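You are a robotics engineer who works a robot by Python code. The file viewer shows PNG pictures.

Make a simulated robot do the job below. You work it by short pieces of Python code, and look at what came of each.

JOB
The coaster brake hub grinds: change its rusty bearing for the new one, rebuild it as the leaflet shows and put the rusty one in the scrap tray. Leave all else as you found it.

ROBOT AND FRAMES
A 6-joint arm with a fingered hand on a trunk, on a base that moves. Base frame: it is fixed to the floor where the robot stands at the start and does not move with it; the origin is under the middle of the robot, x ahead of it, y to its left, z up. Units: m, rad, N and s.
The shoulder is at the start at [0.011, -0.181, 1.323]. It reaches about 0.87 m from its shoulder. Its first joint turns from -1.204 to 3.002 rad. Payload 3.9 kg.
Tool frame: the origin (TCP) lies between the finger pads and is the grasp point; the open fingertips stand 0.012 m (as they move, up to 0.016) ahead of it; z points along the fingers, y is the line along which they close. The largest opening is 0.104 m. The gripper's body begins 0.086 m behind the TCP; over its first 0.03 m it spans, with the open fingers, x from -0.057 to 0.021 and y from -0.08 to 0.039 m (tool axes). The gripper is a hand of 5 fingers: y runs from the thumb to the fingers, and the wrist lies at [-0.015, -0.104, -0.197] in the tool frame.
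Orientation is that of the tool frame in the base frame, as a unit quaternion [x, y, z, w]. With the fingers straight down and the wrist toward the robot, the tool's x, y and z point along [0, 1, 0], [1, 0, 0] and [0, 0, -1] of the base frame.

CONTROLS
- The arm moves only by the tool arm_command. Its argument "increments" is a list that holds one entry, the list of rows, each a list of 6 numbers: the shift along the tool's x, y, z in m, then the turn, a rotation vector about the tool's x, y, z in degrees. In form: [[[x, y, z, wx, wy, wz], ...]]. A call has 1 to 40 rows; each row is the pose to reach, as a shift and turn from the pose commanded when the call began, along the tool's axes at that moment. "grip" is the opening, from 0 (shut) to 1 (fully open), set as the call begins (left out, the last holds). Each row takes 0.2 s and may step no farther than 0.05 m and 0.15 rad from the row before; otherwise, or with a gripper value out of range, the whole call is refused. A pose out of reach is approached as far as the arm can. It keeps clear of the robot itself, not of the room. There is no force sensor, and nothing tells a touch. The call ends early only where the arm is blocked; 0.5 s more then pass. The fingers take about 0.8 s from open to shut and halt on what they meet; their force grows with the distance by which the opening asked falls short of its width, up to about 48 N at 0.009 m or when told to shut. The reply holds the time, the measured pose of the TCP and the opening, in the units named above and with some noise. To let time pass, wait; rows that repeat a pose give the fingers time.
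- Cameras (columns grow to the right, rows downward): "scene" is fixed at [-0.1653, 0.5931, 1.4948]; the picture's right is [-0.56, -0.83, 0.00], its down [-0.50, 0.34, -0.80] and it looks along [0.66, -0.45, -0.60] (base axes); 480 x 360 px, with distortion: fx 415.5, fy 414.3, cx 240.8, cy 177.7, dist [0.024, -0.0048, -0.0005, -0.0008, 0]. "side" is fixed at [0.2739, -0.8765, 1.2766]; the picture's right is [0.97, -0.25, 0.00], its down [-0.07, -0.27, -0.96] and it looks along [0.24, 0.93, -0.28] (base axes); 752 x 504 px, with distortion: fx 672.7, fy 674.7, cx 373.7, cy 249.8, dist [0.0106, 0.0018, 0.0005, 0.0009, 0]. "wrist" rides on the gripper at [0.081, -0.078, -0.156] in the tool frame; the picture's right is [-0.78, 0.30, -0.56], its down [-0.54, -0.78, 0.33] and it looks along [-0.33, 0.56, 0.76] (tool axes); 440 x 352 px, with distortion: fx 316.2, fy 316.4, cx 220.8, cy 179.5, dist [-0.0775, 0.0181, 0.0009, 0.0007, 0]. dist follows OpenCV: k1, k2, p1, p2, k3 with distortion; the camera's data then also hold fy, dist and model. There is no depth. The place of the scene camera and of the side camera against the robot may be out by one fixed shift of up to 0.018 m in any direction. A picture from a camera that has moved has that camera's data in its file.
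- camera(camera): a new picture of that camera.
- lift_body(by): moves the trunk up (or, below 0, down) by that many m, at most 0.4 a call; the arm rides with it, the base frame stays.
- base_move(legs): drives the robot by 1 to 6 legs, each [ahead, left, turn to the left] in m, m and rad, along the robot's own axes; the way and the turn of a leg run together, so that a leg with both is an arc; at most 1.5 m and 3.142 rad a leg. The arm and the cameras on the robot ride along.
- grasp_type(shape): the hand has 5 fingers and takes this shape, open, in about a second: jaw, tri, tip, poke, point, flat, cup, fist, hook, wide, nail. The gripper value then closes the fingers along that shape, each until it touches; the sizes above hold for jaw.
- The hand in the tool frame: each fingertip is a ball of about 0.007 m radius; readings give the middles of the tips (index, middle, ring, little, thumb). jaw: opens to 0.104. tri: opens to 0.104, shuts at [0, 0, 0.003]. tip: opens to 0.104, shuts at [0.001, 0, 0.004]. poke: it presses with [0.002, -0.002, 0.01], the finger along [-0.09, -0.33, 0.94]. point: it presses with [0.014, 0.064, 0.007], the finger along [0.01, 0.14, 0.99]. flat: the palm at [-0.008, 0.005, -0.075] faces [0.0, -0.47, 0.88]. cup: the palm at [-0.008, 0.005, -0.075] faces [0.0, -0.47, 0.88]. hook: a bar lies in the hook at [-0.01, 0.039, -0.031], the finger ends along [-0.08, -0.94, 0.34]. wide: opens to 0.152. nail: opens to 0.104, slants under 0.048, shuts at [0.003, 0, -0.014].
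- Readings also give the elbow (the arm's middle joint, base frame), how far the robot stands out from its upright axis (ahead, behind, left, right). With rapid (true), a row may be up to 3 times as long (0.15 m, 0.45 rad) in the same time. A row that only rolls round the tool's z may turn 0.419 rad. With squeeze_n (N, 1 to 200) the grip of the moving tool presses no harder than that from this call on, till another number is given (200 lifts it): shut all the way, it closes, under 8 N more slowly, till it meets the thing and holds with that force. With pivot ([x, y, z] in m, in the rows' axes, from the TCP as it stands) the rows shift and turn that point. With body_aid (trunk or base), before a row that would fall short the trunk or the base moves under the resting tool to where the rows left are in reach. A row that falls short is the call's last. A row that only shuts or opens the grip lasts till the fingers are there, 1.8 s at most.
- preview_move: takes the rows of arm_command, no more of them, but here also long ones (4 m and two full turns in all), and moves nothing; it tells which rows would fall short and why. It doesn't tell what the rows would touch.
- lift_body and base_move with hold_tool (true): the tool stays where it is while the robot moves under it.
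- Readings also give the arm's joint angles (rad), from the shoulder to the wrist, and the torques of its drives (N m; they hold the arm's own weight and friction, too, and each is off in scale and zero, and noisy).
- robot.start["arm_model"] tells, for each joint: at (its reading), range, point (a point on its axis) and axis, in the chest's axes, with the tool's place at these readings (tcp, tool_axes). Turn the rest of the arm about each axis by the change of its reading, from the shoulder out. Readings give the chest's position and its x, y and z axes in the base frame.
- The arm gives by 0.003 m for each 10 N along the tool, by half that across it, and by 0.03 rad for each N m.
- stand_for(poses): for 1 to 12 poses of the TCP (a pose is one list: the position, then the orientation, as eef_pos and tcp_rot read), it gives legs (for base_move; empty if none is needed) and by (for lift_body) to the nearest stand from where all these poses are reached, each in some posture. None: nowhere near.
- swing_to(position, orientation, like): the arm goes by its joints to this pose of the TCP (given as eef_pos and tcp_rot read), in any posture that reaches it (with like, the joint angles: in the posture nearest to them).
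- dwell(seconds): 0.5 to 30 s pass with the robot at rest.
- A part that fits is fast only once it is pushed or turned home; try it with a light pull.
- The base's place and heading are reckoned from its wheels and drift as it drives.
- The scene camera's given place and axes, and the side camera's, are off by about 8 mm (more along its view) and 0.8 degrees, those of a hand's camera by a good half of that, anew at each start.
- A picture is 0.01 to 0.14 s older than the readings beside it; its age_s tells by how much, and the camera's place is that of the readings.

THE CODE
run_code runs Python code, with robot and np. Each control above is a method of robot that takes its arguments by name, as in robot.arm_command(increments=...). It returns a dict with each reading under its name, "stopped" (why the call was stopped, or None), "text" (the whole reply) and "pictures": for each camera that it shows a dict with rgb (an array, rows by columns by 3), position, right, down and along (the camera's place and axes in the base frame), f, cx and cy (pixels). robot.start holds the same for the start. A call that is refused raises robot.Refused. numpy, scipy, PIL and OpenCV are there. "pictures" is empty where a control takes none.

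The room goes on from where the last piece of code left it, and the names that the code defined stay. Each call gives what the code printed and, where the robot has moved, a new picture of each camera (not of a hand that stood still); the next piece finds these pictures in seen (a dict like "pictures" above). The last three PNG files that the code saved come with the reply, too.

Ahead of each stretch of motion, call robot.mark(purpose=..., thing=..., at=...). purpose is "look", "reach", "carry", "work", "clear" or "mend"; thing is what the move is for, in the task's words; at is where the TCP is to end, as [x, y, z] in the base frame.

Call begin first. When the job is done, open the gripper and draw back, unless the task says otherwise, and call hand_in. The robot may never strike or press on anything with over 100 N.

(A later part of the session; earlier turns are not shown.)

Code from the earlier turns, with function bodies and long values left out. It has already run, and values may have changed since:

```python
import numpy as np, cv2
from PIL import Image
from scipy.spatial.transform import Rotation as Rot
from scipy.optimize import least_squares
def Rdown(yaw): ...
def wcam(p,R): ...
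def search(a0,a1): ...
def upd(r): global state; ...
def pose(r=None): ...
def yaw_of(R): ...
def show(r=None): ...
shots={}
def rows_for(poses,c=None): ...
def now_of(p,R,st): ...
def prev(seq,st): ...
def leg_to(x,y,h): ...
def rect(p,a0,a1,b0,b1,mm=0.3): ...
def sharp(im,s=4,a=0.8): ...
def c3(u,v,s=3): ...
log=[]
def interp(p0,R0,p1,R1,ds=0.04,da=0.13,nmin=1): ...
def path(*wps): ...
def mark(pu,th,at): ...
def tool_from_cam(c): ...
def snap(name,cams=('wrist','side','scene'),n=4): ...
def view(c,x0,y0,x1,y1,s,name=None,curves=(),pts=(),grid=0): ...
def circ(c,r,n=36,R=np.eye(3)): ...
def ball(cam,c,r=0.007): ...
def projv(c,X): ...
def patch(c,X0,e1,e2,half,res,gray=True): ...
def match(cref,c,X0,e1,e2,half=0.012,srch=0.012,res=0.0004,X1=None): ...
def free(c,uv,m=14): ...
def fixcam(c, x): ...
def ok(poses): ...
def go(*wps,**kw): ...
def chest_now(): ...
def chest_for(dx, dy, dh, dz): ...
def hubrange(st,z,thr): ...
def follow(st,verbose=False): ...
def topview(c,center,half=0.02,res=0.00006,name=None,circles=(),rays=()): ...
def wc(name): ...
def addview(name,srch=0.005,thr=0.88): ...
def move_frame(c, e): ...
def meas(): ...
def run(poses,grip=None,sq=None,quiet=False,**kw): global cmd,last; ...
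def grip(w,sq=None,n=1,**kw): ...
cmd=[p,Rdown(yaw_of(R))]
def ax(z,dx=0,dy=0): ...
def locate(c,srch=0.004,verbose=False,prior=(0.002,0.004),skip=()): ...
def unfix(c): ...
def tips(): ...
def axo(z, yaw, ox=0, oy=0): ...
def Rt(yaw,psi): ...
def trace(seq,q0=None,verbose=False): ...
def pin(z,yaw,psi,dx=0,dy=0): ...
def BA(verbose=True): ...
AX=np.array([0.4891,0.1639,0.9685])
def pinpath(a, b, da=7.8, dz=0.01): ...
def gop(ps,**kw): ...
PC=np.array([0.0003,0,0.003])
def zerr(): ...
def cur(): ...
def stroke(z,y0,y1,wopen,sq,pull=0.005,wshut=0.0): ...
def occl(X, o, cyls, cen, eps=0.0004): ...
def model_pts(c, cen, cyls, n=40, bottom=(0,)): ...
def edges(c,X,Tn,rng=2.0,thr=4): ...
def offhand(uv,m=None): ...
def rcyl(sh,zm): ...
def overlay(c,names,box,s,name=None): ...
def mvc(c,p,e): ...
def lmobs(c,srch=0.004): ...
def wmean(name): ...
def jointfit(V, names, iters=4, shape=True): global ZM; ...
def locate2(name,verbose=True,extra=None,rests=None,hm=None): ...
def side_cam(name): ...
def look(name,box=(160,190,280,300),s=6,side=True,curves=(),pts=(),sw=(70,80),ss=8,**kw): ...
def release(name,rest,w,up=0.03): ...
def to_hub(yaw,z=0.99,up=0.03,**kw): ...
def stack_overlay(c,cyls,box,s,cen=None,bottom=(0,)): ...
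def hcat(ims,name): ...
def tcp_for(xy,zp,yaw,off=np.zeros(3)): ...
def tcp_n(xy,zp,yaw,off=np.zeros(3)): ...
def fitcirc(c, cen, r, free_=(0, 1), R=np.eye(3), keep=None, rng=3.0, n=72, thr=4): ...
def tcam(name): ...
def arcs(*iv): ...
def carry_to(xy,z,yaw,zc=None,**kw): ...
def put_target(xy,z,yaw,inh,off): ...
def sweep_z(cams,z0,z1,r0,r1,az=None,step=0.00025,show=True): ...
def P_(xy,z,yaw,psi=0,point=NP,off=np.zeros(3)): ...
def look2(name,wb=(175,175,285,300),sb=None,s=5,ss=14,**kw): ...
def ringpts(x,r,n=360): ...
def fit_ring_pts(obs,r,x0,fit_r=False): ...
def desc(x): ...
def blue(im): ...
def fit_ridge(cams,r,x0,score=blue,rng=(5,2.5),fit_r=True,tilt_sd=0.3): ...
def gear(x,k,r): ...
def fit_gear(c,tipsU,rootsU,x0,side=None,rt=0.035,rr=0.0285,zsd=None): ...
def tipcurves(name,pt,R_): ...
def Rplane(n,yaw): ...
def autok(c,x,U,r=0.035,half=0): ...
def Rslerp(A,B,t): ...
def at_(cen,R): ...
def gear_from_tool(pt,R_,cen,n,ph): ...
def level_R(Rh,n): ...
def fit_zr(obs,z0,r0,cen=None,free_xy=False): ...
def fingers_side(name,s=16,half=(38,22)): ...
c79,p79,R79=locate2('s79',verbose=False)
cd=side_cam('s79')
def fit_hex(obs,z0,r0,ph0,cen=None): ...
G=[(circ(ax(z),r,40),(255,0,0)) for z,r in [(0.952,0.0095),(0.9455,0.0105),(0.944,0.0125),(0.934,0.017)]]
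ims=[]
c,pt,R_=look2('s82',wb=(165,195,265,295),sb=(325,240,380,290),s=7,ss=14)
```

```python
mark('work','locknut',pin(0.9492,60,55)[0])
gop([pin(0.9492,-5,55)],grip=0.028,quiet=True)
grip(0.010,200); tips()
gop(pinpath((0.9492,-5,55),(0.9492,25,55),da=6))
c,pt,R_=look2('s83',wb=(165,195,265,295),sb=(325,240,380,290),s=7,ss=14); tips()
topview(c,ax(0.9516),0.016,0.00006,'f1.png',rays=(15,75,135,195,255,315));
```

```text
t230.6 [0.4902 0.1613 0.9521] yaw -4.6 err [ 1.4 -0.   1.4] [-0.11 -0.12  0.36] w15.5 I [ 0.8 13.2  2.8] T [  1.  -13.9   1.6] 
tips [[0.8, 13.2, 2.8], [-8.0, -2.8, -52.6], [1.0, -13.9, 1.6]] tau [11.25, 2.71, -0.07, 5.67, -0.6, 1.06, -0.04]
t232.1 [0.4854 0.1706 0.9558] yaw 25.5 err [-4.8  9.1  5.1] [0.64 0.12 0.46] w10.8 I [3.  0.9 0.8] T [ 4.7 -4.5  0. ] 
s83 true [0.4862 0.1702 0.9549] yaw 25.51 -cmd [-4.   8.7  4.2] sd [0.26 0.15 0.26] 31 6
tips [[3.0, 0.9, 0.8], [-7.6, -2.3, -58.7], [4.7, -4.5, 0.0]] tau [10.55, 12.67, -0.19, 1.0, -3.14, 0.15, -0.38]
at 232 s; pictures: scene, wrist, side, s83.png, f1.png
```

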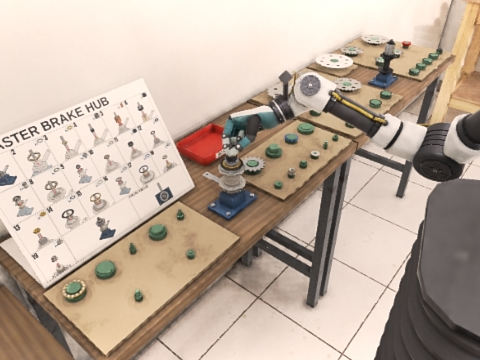

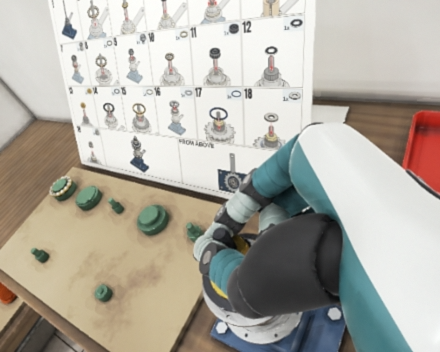

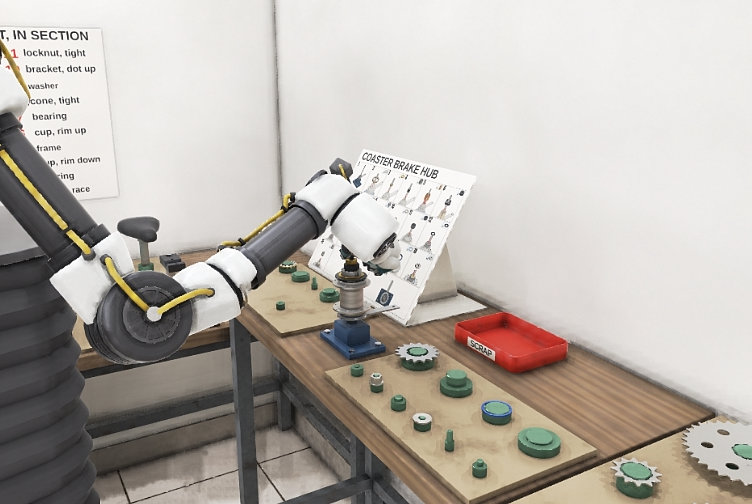

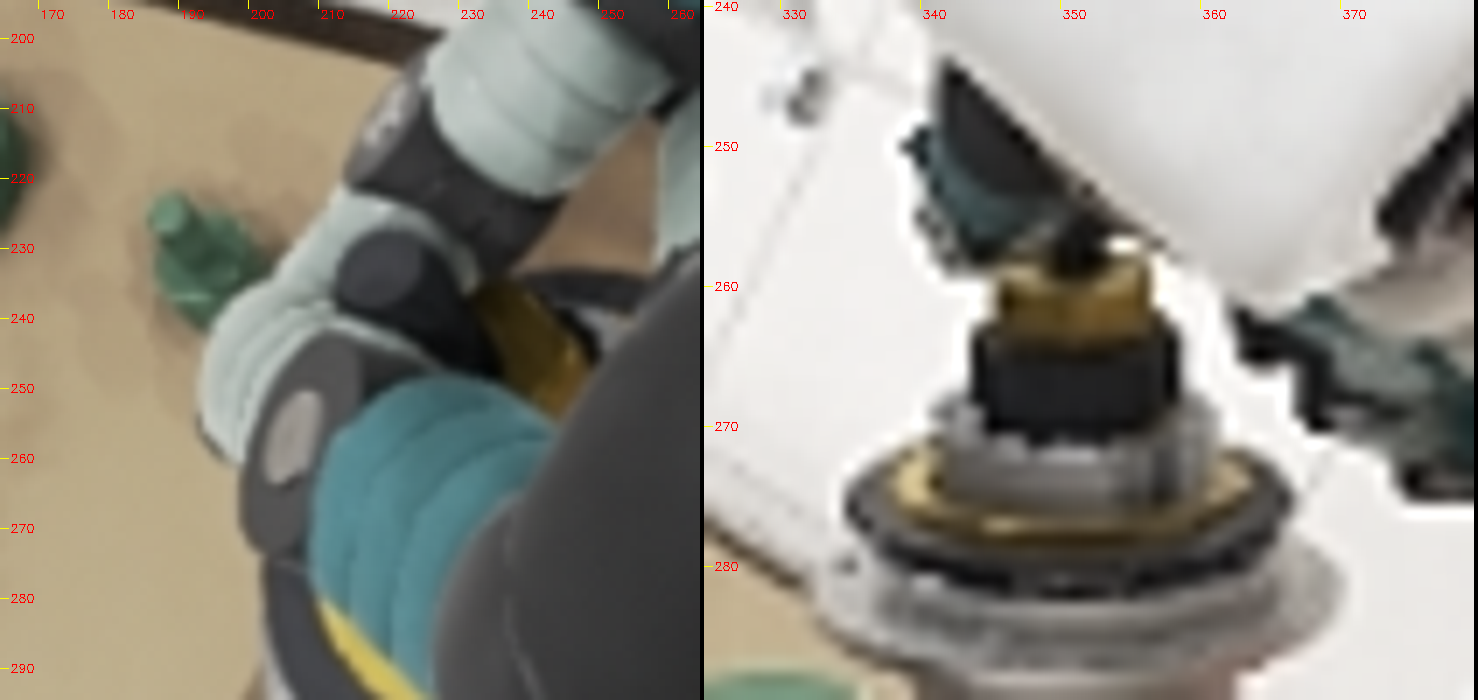

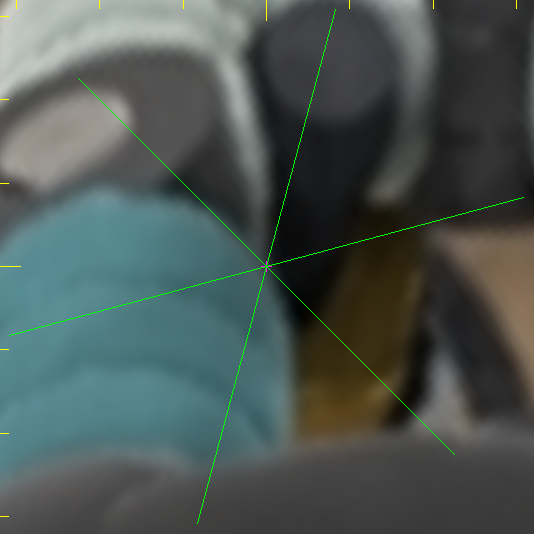

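```python
mark('mend','locknut',cmd[0])
grip(0.034,200)
c,pt,R_=look2('s84',wb=(165,195,265,295),sb=(325,240,380,290),s=7,ss=14); tips()
print('pinch true',pt+R_@PC)
topview(c,ax(0.9516),0.016,0.00006,'f1.png',rays=(15,75,135,195,255,315));
```

```text
t233.7 [0.4911 0.1625 0.9507] yaw 25.0 err [0.9 1.  0. ] [-0.18  0.25  0.04] w34.5 I [ 0.2 24.9  3.5] T [  1.1 -24.7   3.5] 
s84 true [0.491  0.1621 0.9503] yaw 25.19 -cmd [ 0.8  0.6 -0.4] sd [0.24 0.15 0.23] 31 6
tips [[0.2, 24.9, 3.5], [-8.5, -4.1, -48.2], [1.1, -24.7, 3.5]] tau [15.59, 5.99, -0.13, 5.59, -0.12, 1.03, -0.01]
pinch true [0.4899 0.1645 0.9488]
at 234 s; pictures: scene, wrist, side, s84.png, f1.png
```

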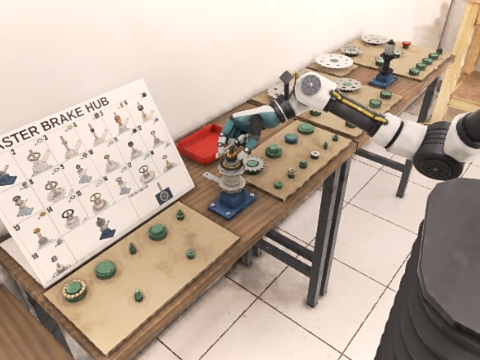

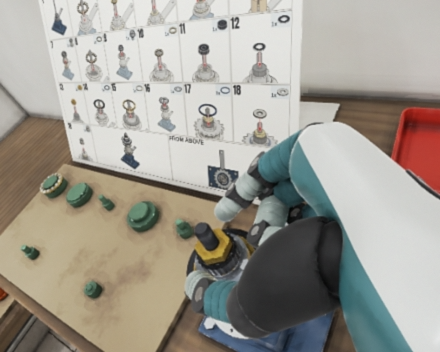

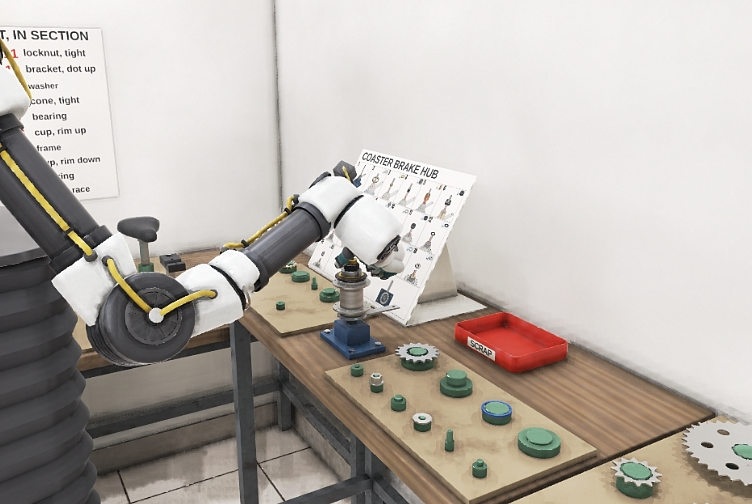

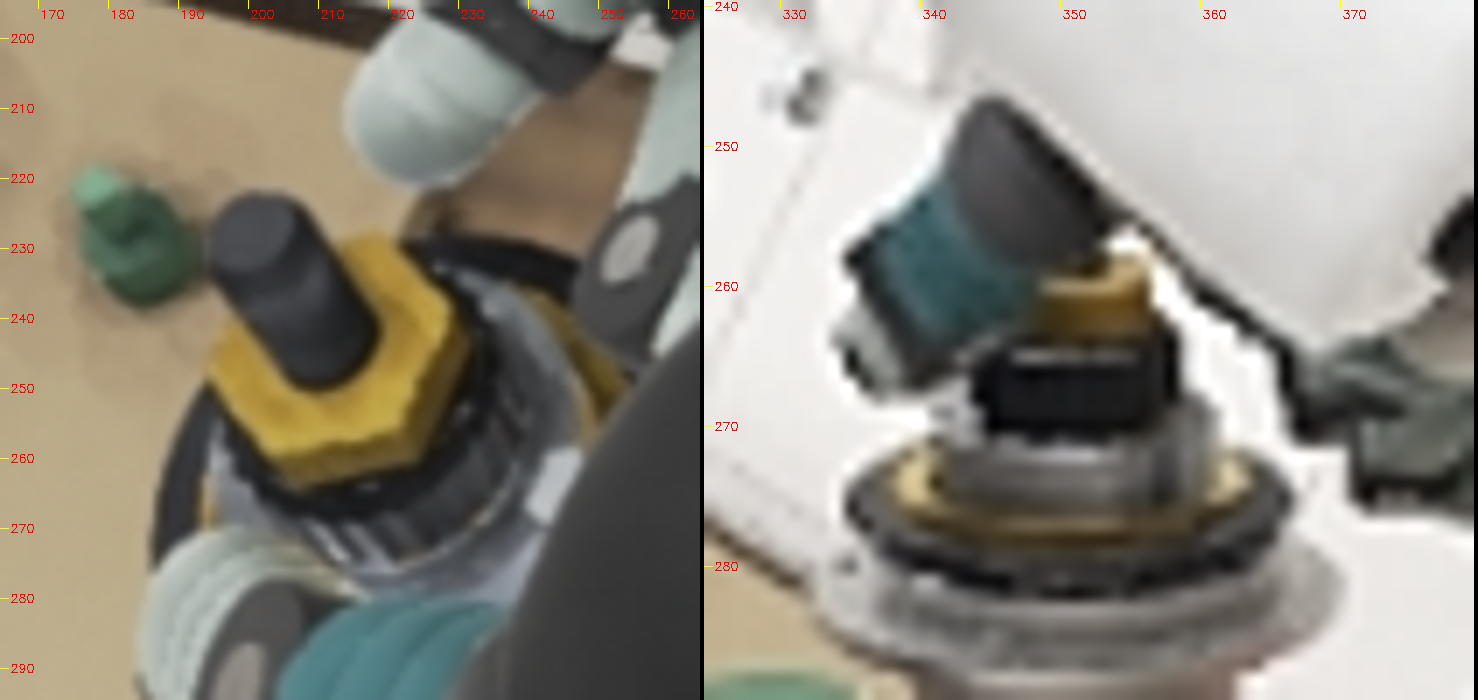

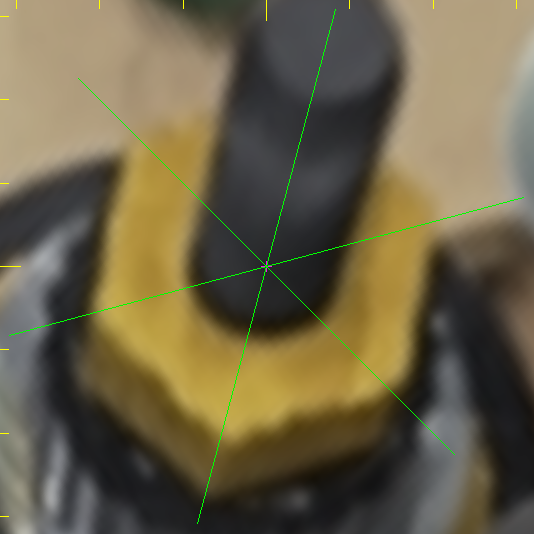

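```python
c82,p82,R82=locate2('s82',verbose=False)
print('before',fit_hex([(c82,[(227,232.5),(228.7,250.3),(213.5,260),(197.5,253.5)])],0.952,0.0108,-15))
print('after',fit_hex([(c,[(221,227.7),(229.3,239.5),(222,255),(204.7,259.8),(194,247.5)])],0.952,0.0108,-15))
hcat([topview(c82,ax(0.9516),0.016,0.00006,rays=(15,75,135,195,255,315)),topview(c,ax(0.9516),0.016,0.00006,rays=(15,75,135,195,255,315))],'f1.png')
for k in ['s17','s18','s19','s20','s21','s22']:
    s=shots[k]['state']; print(k,s['time_s'],(np.array(s['fingertips'])[[0,4]]*1e3).round(1).tolist(),s['joint torques'])
```

```text
before (array([  0.9518,   0.0107, -15.8661,  -0.    ,   0.    ]), np.float64(2.4))
after (array([  0.9513,   0.0108, -12.4192,   0.0002,  -0.0001]), np.float64(2.4))
s17 38.6 [[0.9, 58.4, 2.6], [0.4, -58.7, 1.9]] [12.86, 3.02, -0.06, 5.91, -0.57, 1.32, -0.01]
s18 41.1 [[0.8, 15.4, 2.0], [0.7, -9.2, -0.6]] [13.81, 4.47, -0.09, 5.54, -1.44, 2.07, 0.1]
s19 42.4 [[0.8, 15.4, 2.0], [0.4, -7.8, -0.5]] [16.59, 7.09, -0.06, 4.73, -1.21, 2.37, 0.04]
s20 44.2 [[1.4, 11.0, 4.0], [0.0, -14.1, 2.2]] [19.71, 4.73, -0.14, 5.51, 0.0, 0.57, -0.05]
s21 45.6 [[-0.3, 20.2, 3.7], [-0.1, -21.4, 2.3]] [22.03, 4.02, -0.12, 5.49, 0.44, 0.24, -0.02]
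s22 51.5 [[1.2, 9.8, 3.7], [0.6, -14.3, 3.6]] [19.75, 2.75, 0.0, 4.12, -0.47, 0.01, -0.09]
at 234 s; pictures: f1.png
```

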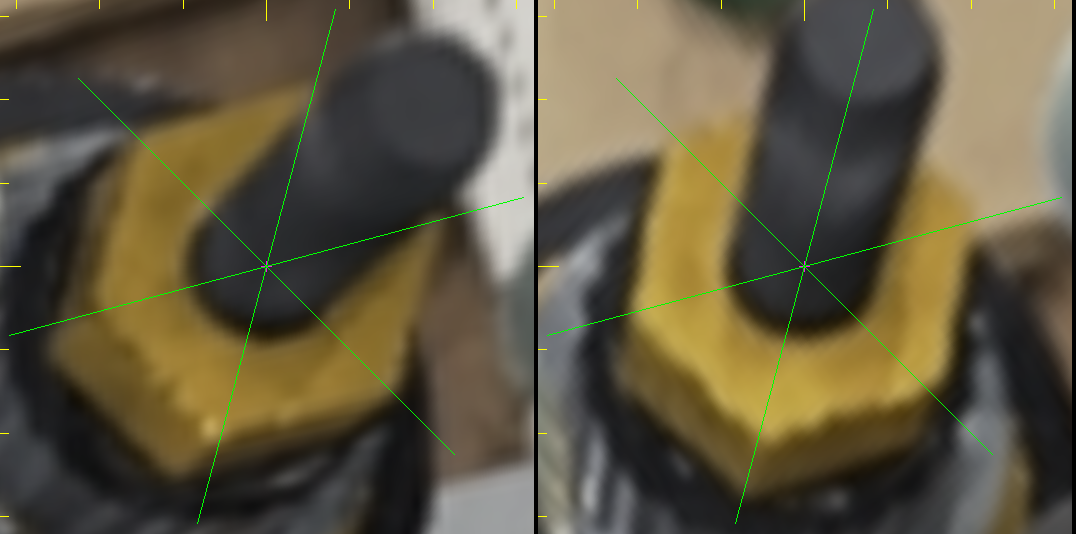

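```python
for l in log:
    if len(l)>9 and (130<l[0]<136):
        top=l[4].T@(ax(0.9695)-l[3])
        print('%.1f'%l[0],'err',((l[3]-l[1])*1e3).round(1),'w %.1f'%(l[5]*1e3),'axle top in tool',(top*1e3).round(1),'up',(l[4].T@[0,0,1]).round(3),'tau',l[7][:6])
for k in ['s35','s36','s37','s38','s39','s40','s41']: print(k,shots[k]['state']['time_s'],list(shots[k].keys()))
ims=[]
for k in ('s37','s38','s40'):
    c_=tcam(k); ims.append(view(c_,195,195,275,285,7,grid=10))
hcat(ims,'f1.png')
Image.fromarray(np.concatenate([fingers_side(k,14,(32,20)) for k in ('s37','s40')],0)).save('f2.png')
```

```text
130.4 err [1.3 0.4 0.4] w 34.2 axle top in tool [ 0.1 -1.3 15.9] up [-0.  0. -1.] tau [18.05, -0.62, -0.15, 5.2, -0.66, 0.94]
131.6 err [1.1 1.2 0.8] w 34.3 axle top in tool [  1.3  -1.7 -26.4] up [-0.001 -0.001 -1.   ] tau [16.99, -0.23, -0.09, 5.75, -0.69, 1.02]
132.9 err [1.6 1.2 1.3] w 19.0 axle top in tool [  1.5  -2.  -25.9] up [ 0.001  0.002 -1.   ] tau [16.05, -0.33, -0.08, 4.66, -0.44, 0.47]
133.7 err [-1.   0.1 -0. ] w 17.4 axle top in tool [  1.6   0.7 -18.2] up [-0.    -0.001 -1.   ] tau [18.01, -1.2, -0.16, 5.42, -0.65, 0.66]
134.7 err [ 0.2 -1.4  0.1] w 17.5 axle top in tool [3.5 0.1 3.9] up [-0.001 -0.001 -1.   ] tau [18.28, -0.17, -0.08, 5.06, -0.64, 0.81]
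s35 130.4 ['wrist', 'side', 'state', 'cmd']
s36 131.6 ['wrist', 'side', 'state', 'cmd']
s37 132.9 ['wrist', 'side', 'state', 'cmd']
s38 133.7 ['wrist', 'side', 'state', 'cmd']
s39 137.9 ['wrist', 'side', 'state', 'cmd']
s40 139.4 ['wrist', 'side', 'state', 'cmd']
s41 140.7 ['wrist', 'side', 'state', 'cmd']
s37 yaw 20.4 [[3.2, 16.0, -14.0], [3.2, -17.5, -14.7]]
s40 yaw 20.8 [[3.7, 14.4, -13.7], [2.4, -18.2, -15.2]]
at 234 s; pictures: f1.png, f2.png
```

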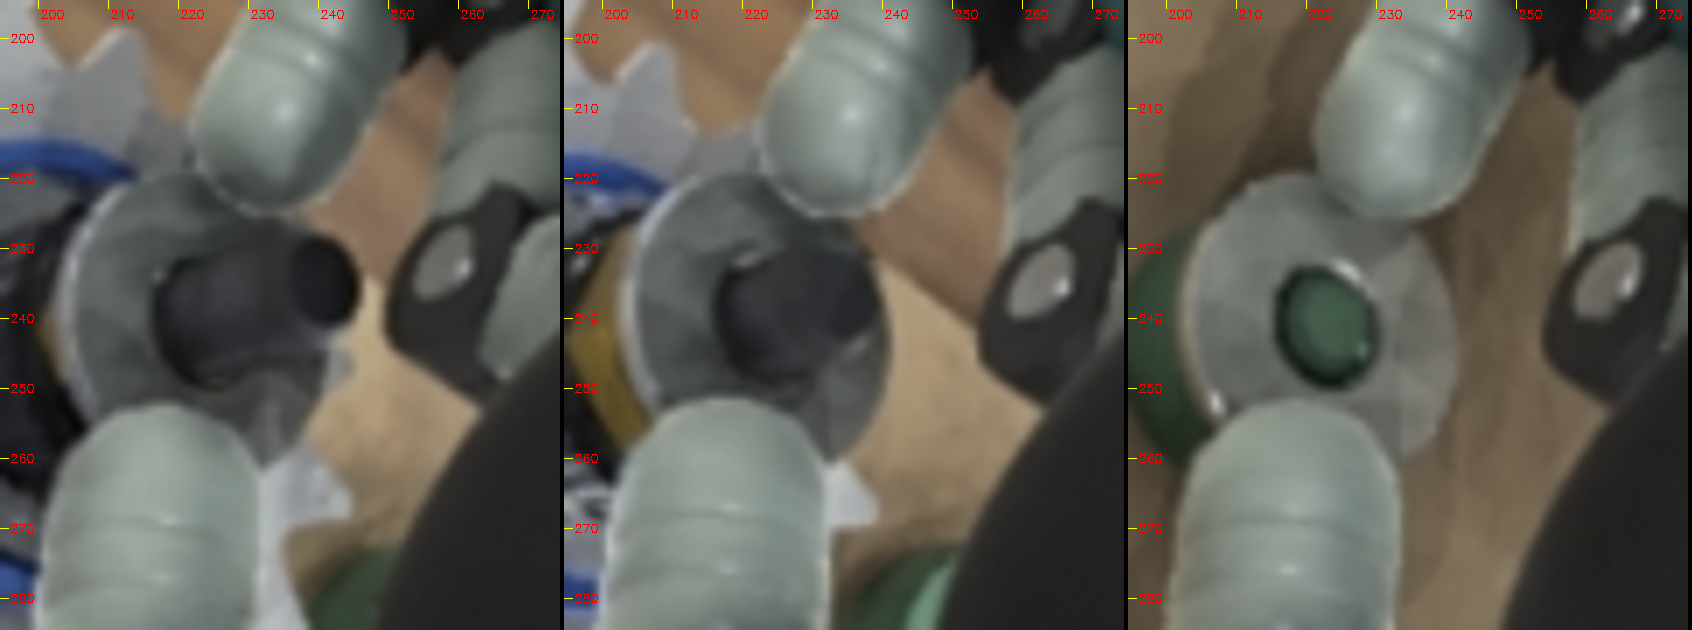

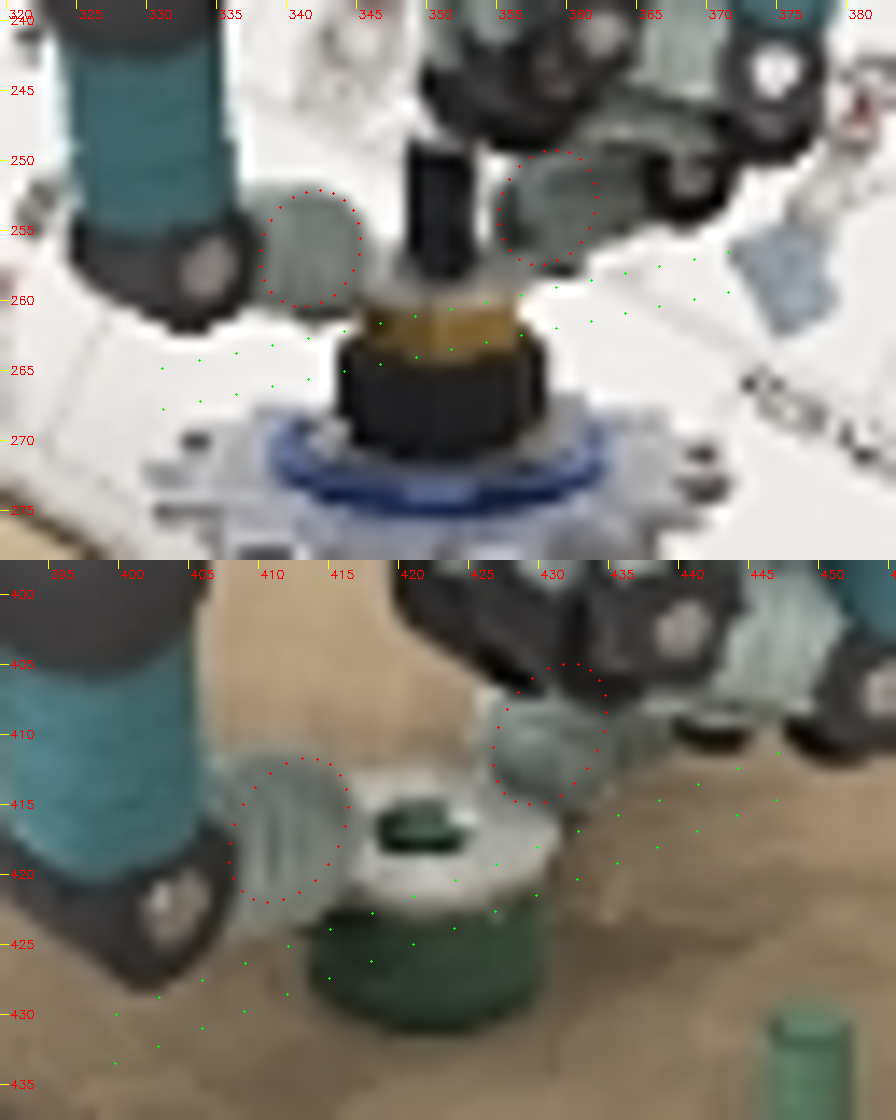

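```python
NW=np.array([0.0028,-0.0006,-0.005])   # nails' lower edge
def nl(z,yaw,psi=0,off=np.zeros(3)): return P_(AX,z,yaw,psi,NW,off)
mark('mend','locknut',nl(0.9472,-6)[0])
gop(pinpath(cur(),(0.962,20,45))+pinpath((0.962,20,45),(0.972,-6,0)),quiet=True)
upd(robot.grasp_type(shape='nail'))
mark('reach','locknut',nl(0.9472,-6)[0])
grip(0.028,200,quiet=True)
go((*nl(0.955,-6),0.012),(*nl(0.9468,-6),0.005))
c,pt,R_=look2('s85',wb=(185,195,285,295),sb=(325,240,380,290),s=7,ss=14); tips()
print('nail edge true',pt+R_@NW)
```

```text
t241.2 [0.4891 0.1607 0.9414] yaw -5.7 err [-0.3 -0.4 -0.4] [-0.01  0.26  0.34] w28.1 I [  1.8  21.1 -12.4] T [  1.7 -21.3 -14.7] 
s85 true [0.4896 0.1615 0.9418] yaw -5.54 -cmd [0.2 0.4 0. ] sd [0.25 0.2  0.33] 12 0
tips [[1.8, 21.1, -12.4], [-9.3, -4.5, -46.9], [1.7, -21.3, -14.7]] tau [17.4, -1.33, -0.03, 5.56, -0.89, 0.71, -0.01]
nail edge true [0.4893 0.1643 0.9468]
at 241 s; pictures: scene, wrist, side, s85.png
```

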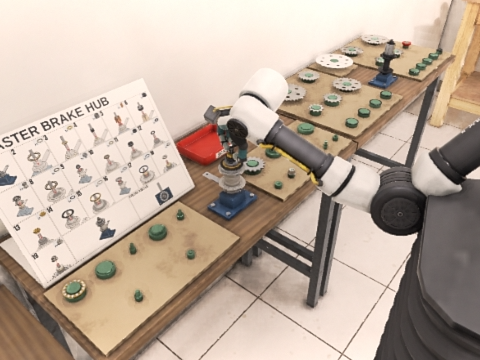

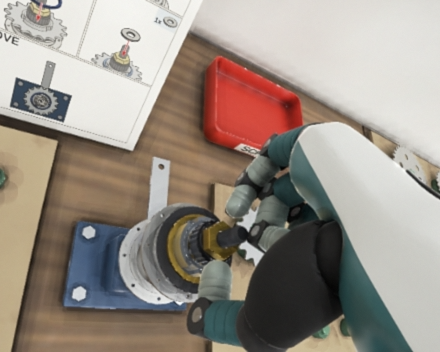

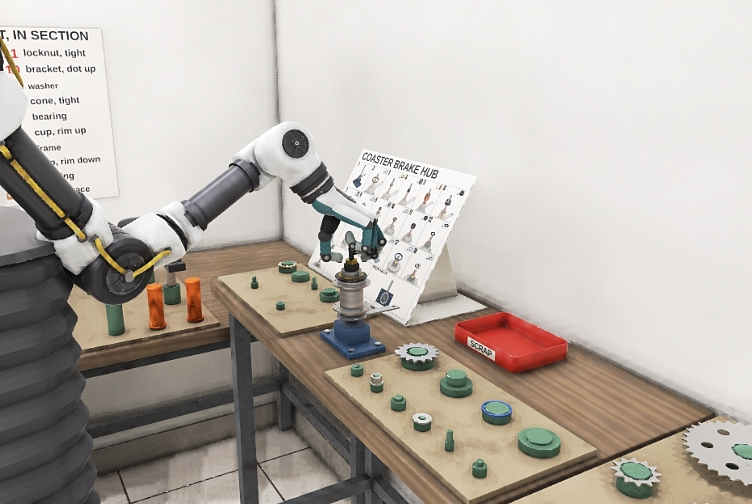

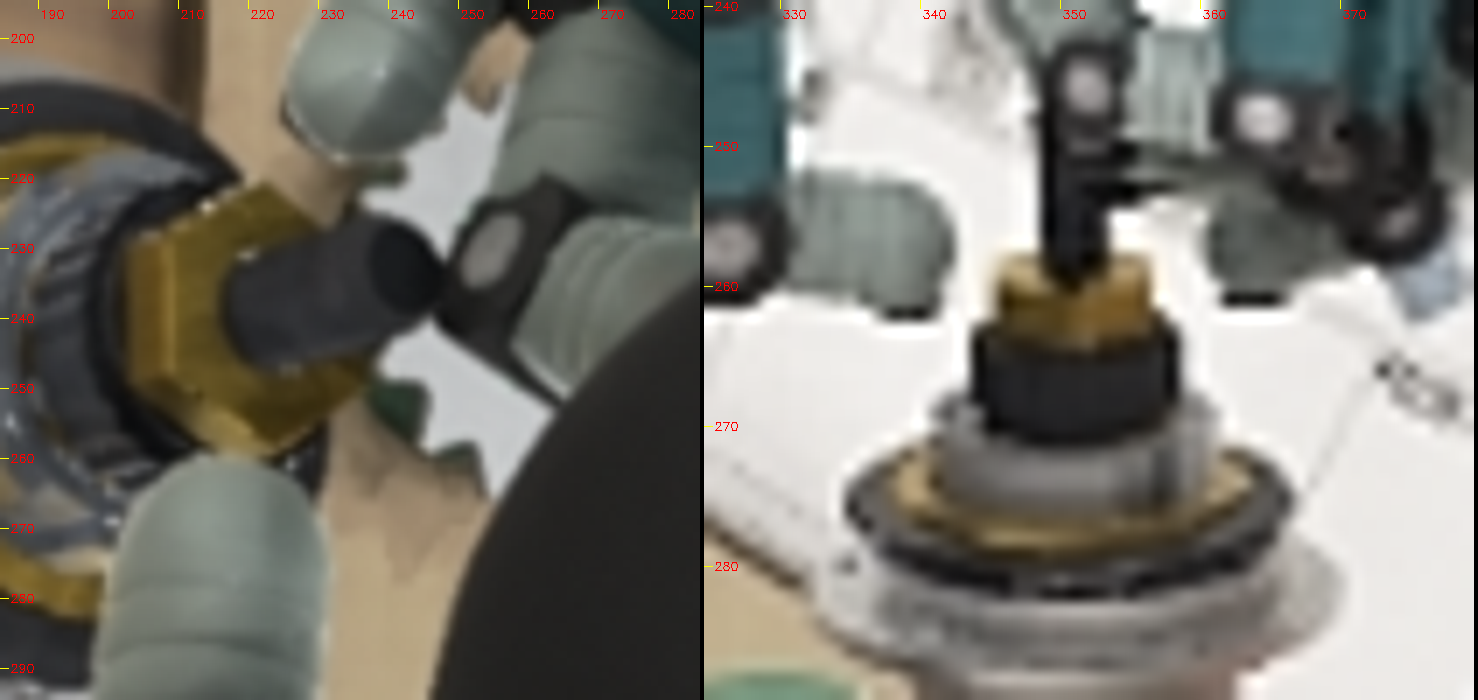

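```python
topview(c,ax(0.9516),0.02,0.00006,'f1.png',rays=(-6,174,18,78,138,198,258,318))
print(fit_hex([(c,[(222.5,221),(208,229),(209.5,250),(224,257)])],0.952,0.0108,-12))
```

```text
(array([ 0.9519,  0.0103, -9.0303,  0.0001,  0.0001]), np.float64(2.9))
at 241 s; pictures: f1.png
```

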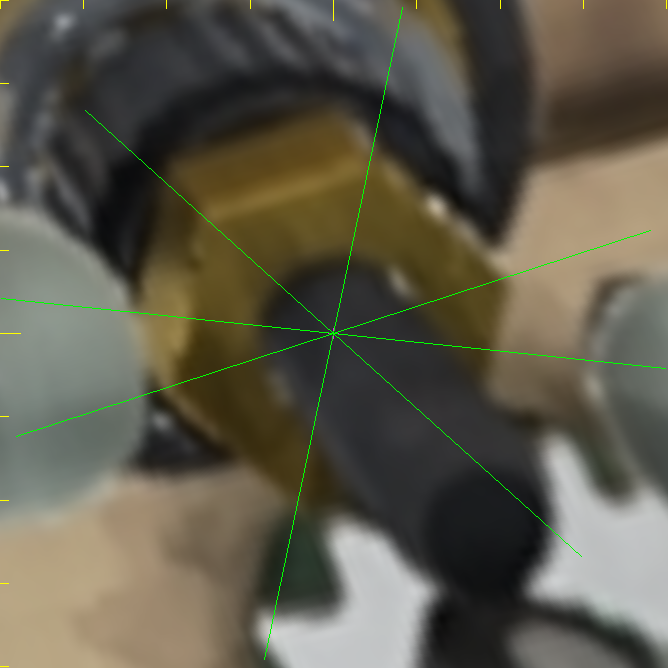

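```python
mark('work','locknut',nl(0.9468,119)[0])
grip(0.007,200); tips()
gop([nl(0.9468,y) for y in (2,10,17,24)])
c,pt,R_=look2('s86',wb=(185,195,285,295),sb=(325,240,380,290),s=7,ss=14); tips()
print('nail edge true',pt+R_@NW)
topview(c,ax(0.9516),0.02,0.00006,'f1.png',rays=(19,79,139,199,259,319));
```

```text
t242.4 [0.4879 0.1606 0.9445] yaw -5.8 err [-1.5 -0.5  2.7] [0.03 0.2  0.17] w12.6 I [  3.4  13.3 -13. ] T [  2.1 -14.8 -14.2] 
tips [[3.4, 13.3, -13.0], [-8.0, -3.8, -53.4], [2.1, -14.8, -14.2]] tau [16.56, -0.95, -0.04, 4.91, -0.66, 0.96, -0.06]
t243.6 [0.4908 0.1601 0.9437] yaw 23.9 err [ 0.  -1.4  1.9] [-0.17 -0.13 -0.07] w11.5 I [  4.3  12.9 -13.6] T [  2.1 -16.4 -14.2] 
s86 true [0.4915 0.1614 0.944 ] yaw 23.85 -cmd [ 0.7 -0.2  2.2] sd [0.26 0.23 0.35] 16 2
tips [[4.3, 12.9, -13.6], [-9.6, -2.0, -58.6], [2.1, -16.4, -14.2]] tau [15.5, -1.33, -0.05, 4.6, -0.1, 0.5, 0.04]
nail edge true [0.4898 0.1637 0.949 ]
at 244 s; pictures: scene, wrist, side, s86.png, f1.png
```

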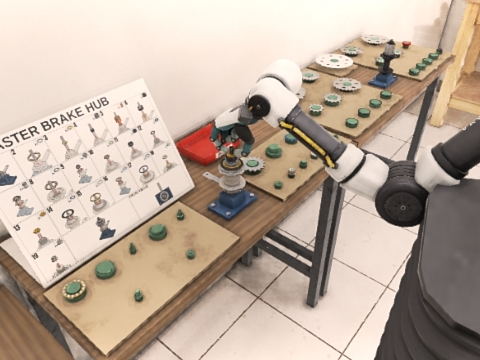

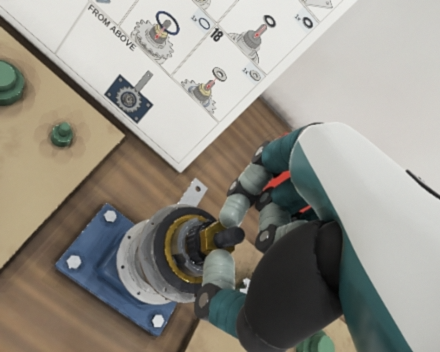

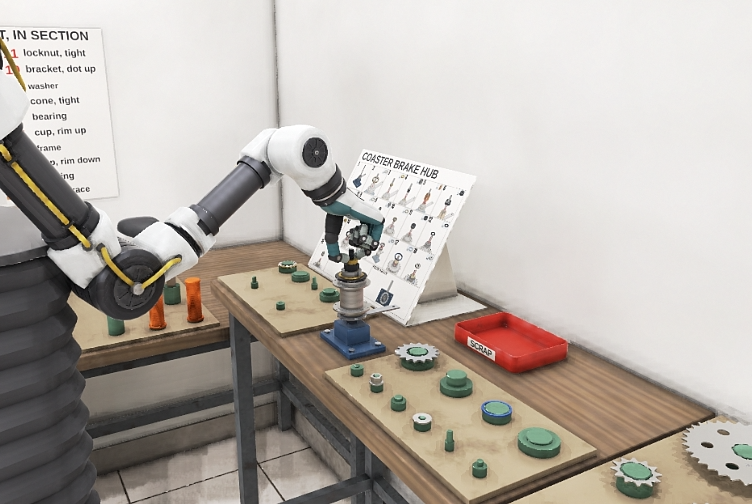

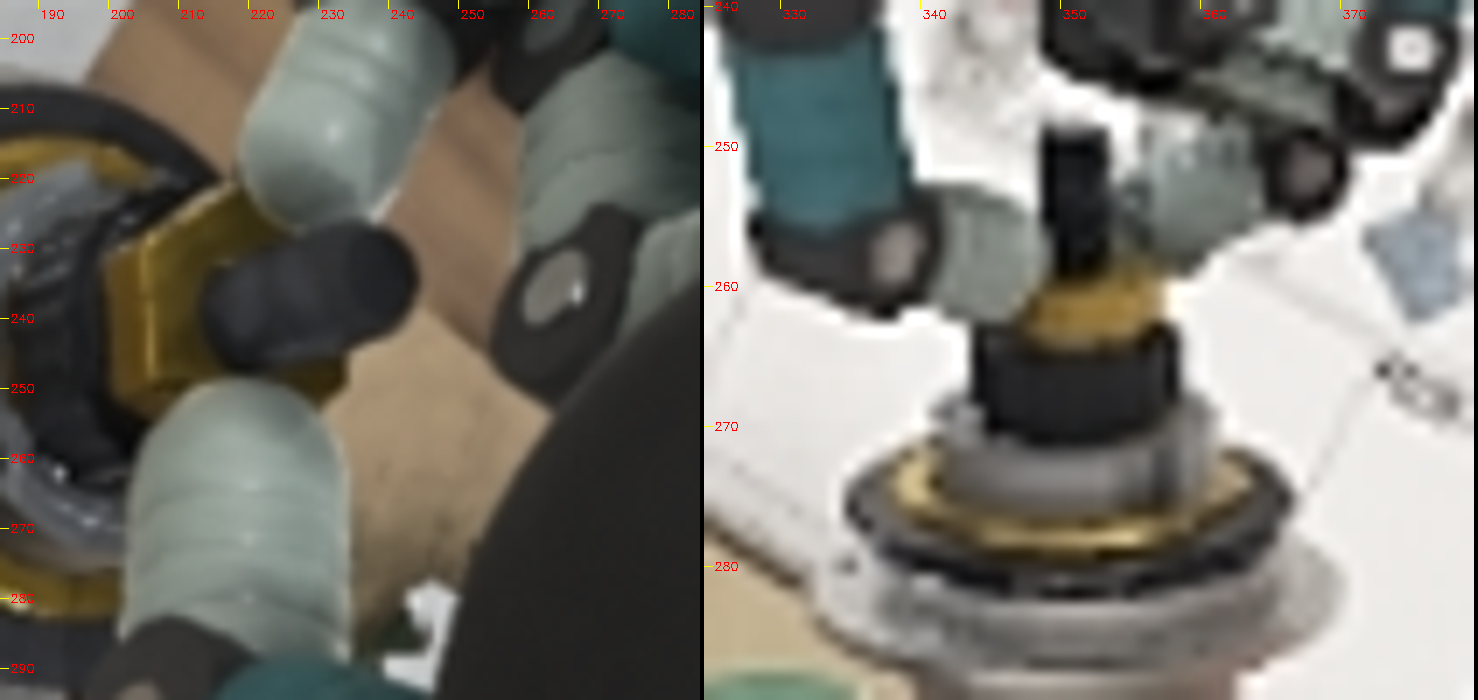

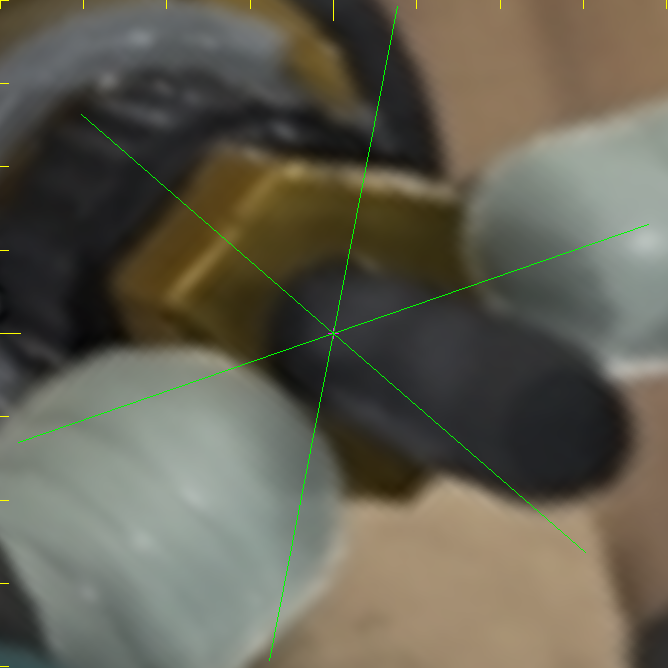

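```python
def roll(y1,dz=0.0,point=NW,step=23.5,lead=0,grip=None,sq=None,tail=None,quiet=True):
    # turn about the vertical through 'point' (upright hand) to yaw y1, rising dz
    global cmd,last
    y0=yaw_of(cmd[1]); n=int(np.ceil(abs(y1-y0)/step-1e-9)); cen=cmd[0]+cmd[1]@point
    rows=[[0,0,0,0,0,0]]*lead+[[0,0,0,0,0,-(y1-y0)*k/n] for k in range(1,n+1)]
    if dz: rows.append([0,0,-dz,0,0,-(y1-y0)])
    a=dict(increments=[rows],pivot=[float(v) for v in point])
    if grip is not None: a['grip']=float(grip/0.104)
    if sq is not None: a['squeeze_n']=sq
    r=upd(robot.arm_command(**a)); R=Rdown(y1); cmd=[cen+[0,0,dz]-R@point,R]
    p,Rm=meas(); last=(p,Rm); log.append((r['time_s'],cmd[0].copy(),cmd[1].copy(),p,Rm,r['gripper_width'],r['joint angles'],r['joint torques'],r['eef_pos'],r['fingertips']))
    ft=np.array(r['fingertips'])*1e3
    if not quiet or r['stopped']: print('t%.1f'%r['time_s'],'yaw %.1f'%yaw_of(Rm),'err',((p-cmd[0])*1e3).round(1),'w%.1f'%(r['gripper_width']*1e3),'I',ft[0].round(1),'T',ft[4].round(1),'tau1',r['joint torques'][0],r['stopped'] or '')
    if r['stopped']: raise RuntimeError('stopped')
    return r
print(Rot.from_matrix(Rdown(24).T@Rdown(44)).as_rotvec(degrees=True))
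try: roll(117,sq=10,quiet=False)
except robot.Refused as e: print('refused',e)
```

```text
[  0.   0. -20.]
t244.7 yaw 117.1 err [-0.2  0.4  2.1] w12.9 I [  4.3  12.9 -13.6] T [  2.1 -16.4 -14.2] tau1 18.77
at 245 s; pictures: scene, wrist, side
```

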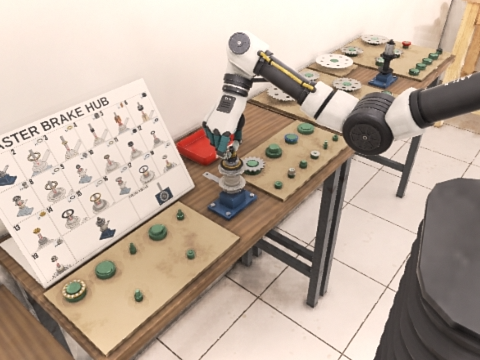

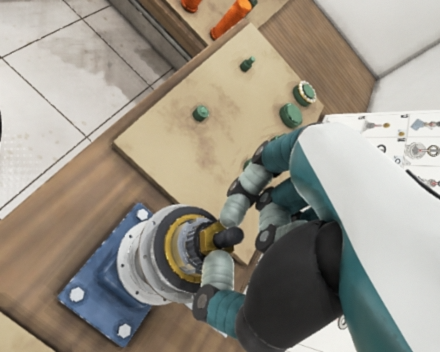

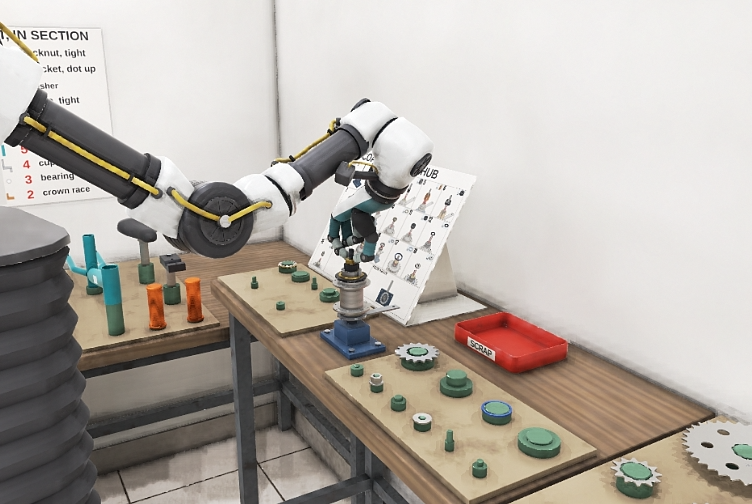

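```python
def roll(y1,dz0=0.0,dz=0.0,point=NW,step=23.9,lead=0,grip=None,sq=None,quiet=True):
    global cmd,last
    y0=yaw_of(cmd[1]); n=int(np.ceil(abs(y1-y0)/step-1e-9)); cen=cmd[0]+cmd[1]@point
    rows=[[0,0,-dz0,0,0,0]]*lead+[[0,0,-dz0,0,0,-(y1-y0)*k/n] for k in range(1,n+1)]
    if dz: rows.append([0,0,-dz0-dz,0,0,-(y1-y0)])
    a=dict(increments=[[[float(v) for v in r] for r in rows]],pivot=[float(v) for v in point])
    if grip is not None: a['grip']=float(grip/0.104)
    if sq is not None: a['squeeze_n']=sq
    r=upd(robot.arm_command(**a)); R=Rdown(y1); cmd=[cen+[0,0,dz0+dz]-R@point,R]
    p,Rm=meas(); last=(p,Rm); log.append((r['time_s'],cmd[0].copy(),cmd[1].copy(),p,Rm,r['gripper_width'],r['joint angles'],r['joint torques'],r['eef_pos'],r['fingertips']))
    ft=np.array(r['fingertips'])*1e3
    if not quiet or r['stopped']: print('t%.1f'%r['time_s'],'z %.4f'%(cen[2]+dz0+dz),'yaw %.1f'%yaw_of(Rm),'err',((p-cmd[0])*1e3).round(1),'zerr %.1f'%zerr(),'w%.1f'%(r['gripper_width']*1e3),'I',ft[0].round(1),'T',ft[4].round(1),'tau1',r['joint torques'][0],r['stopped'] or '')
    if r['stopped']: raise RuntimeError('stopped')
    return r
def nstroke(z,y0,y1,wopen,wshut,sq,pull=0.0,point=NW):
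    zc=(cmd[0]+cmd[1]@point)[2]
    roll(y0,dz0=z-zc,lead=1,grip=wopen,sq=200,point=point)
    grip(wshut,sq,quiet=True)
    roll(y1,dz=pull,quiet=False,point=point)
zl=0.9475
for i in range(4):
    nstroke(zl+i/3000,-2,117.4,0.025,0.008,12)
c,pt,R_=look2('s87',wb=(185,195,285,295),sb=(325,240,380,290),s=7,ss=14)
```

```text
t249.9 z 0.9475 yaw 117.5 err [-0.6 -0.1  1.9] zerr 2.0 w13.3 I [  3.2  13.4 -13.6] T [  3.5 -15.6 -14.7] tau1 19.23 
t255.2 z 0.9478 yaw 117.6 err [-1.8 -0.5  0.4] zerr 0.9 w13.2 I [  2.7  13.5 -13.6] T [  3.  -16.6 -14.4] tau1 19.7 
t260.4 z 0.9482 yaw 117.3 err [-0.7  0.3  2.3] zerr 2.0 w13.8 I [  2.9  13.9 -14.2] T [  2.7 -16.3 -14.9] tau1 19.68 
t265.6 z 0.9485 yaw 117.5 err [ 0.3 -0.1  1.2] zerr 1.0 w13.6 I [  3.   13.1 -14.7] T [  3.2 -16.3 -15.4] tau1 20.08 
s87 true [0.4914 0.1658 0.9447] yaw 117.52 -cmd [0.1 0.  1.2] sd [0.22 0.23 0.4 ] 2 3
at 266 s; pictures: scene, wrist, side, s87.png
```

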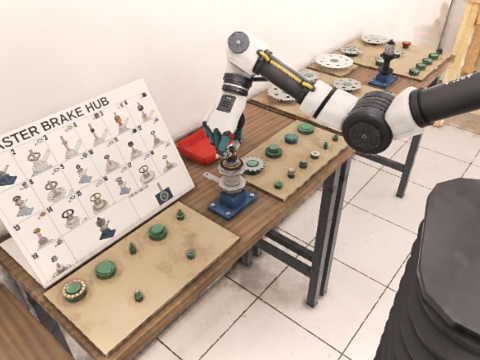

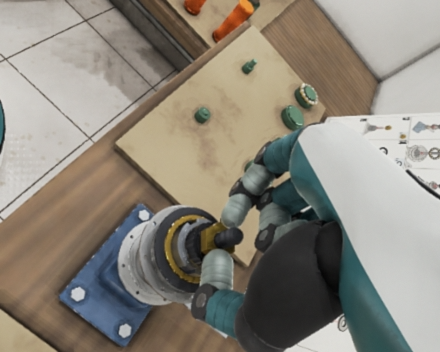

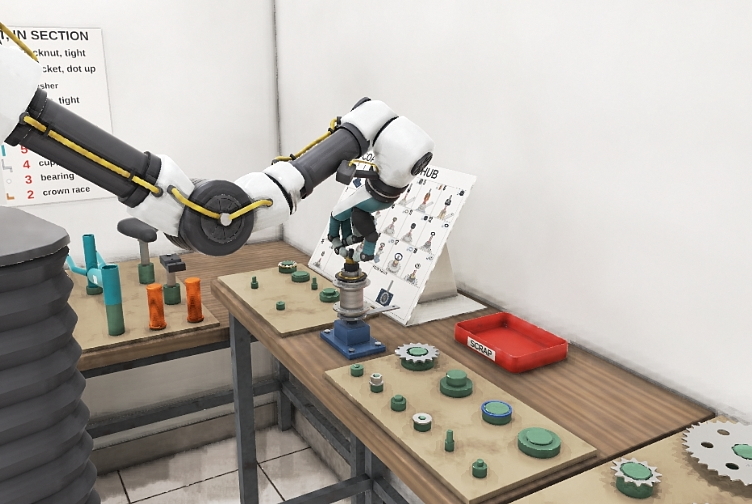

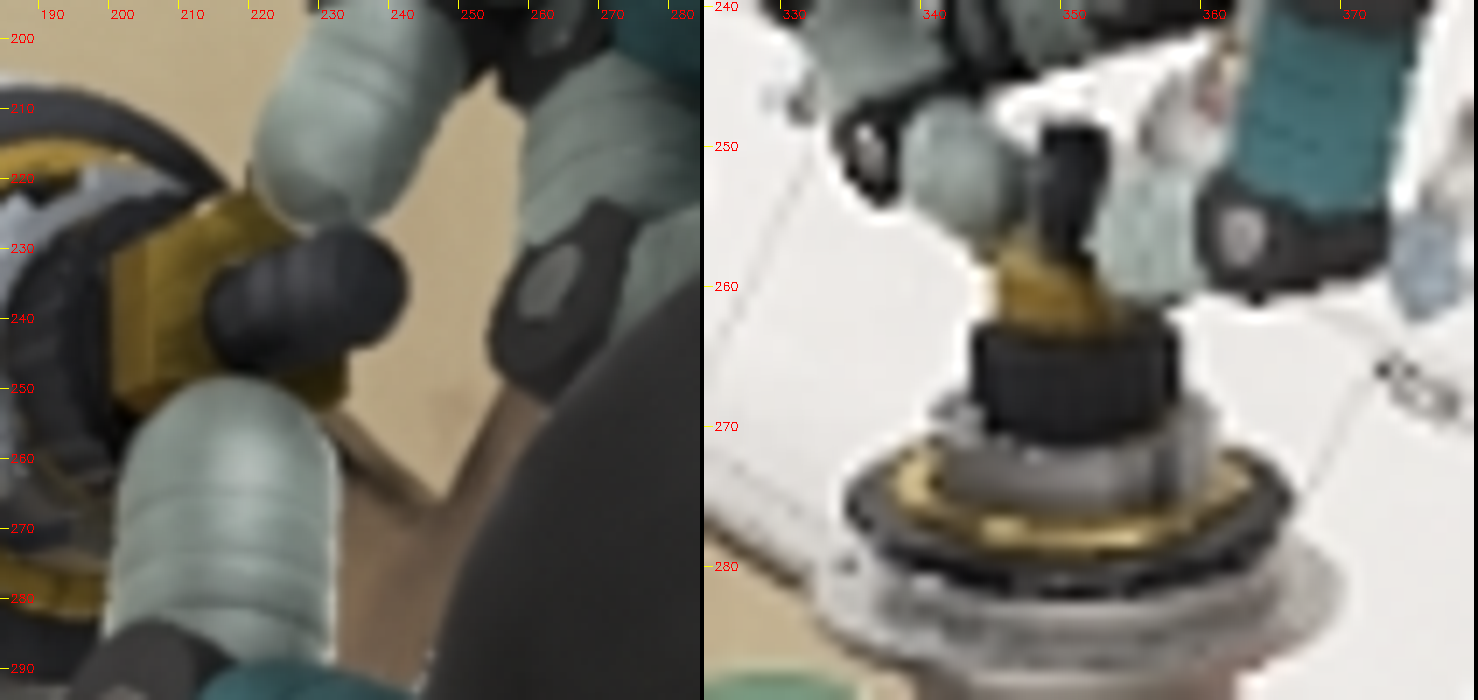

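```python
c86,p86,R86=locate2('s86',verbose=False)
ims=[]
for cc in (c86,c): ims.append(view(cc,190,210,250,265,13,grid=5))
hcat(ims,'f1.png')
hcat([view(side_cam(k),338,245,364,275,24,grid=5) for k in ('s85','s87')],'f2.png')
for k,p_,R__ in (('s86',p86,R86),('s87',pt,R_)): print(k,p_+R__@NW)
```

```text
s86 [0.4898 0.1637 0.949 ]
s87 [0.4892 0.1639 0.9497]
at 266 s; pictures: f1.png, f2.png
```

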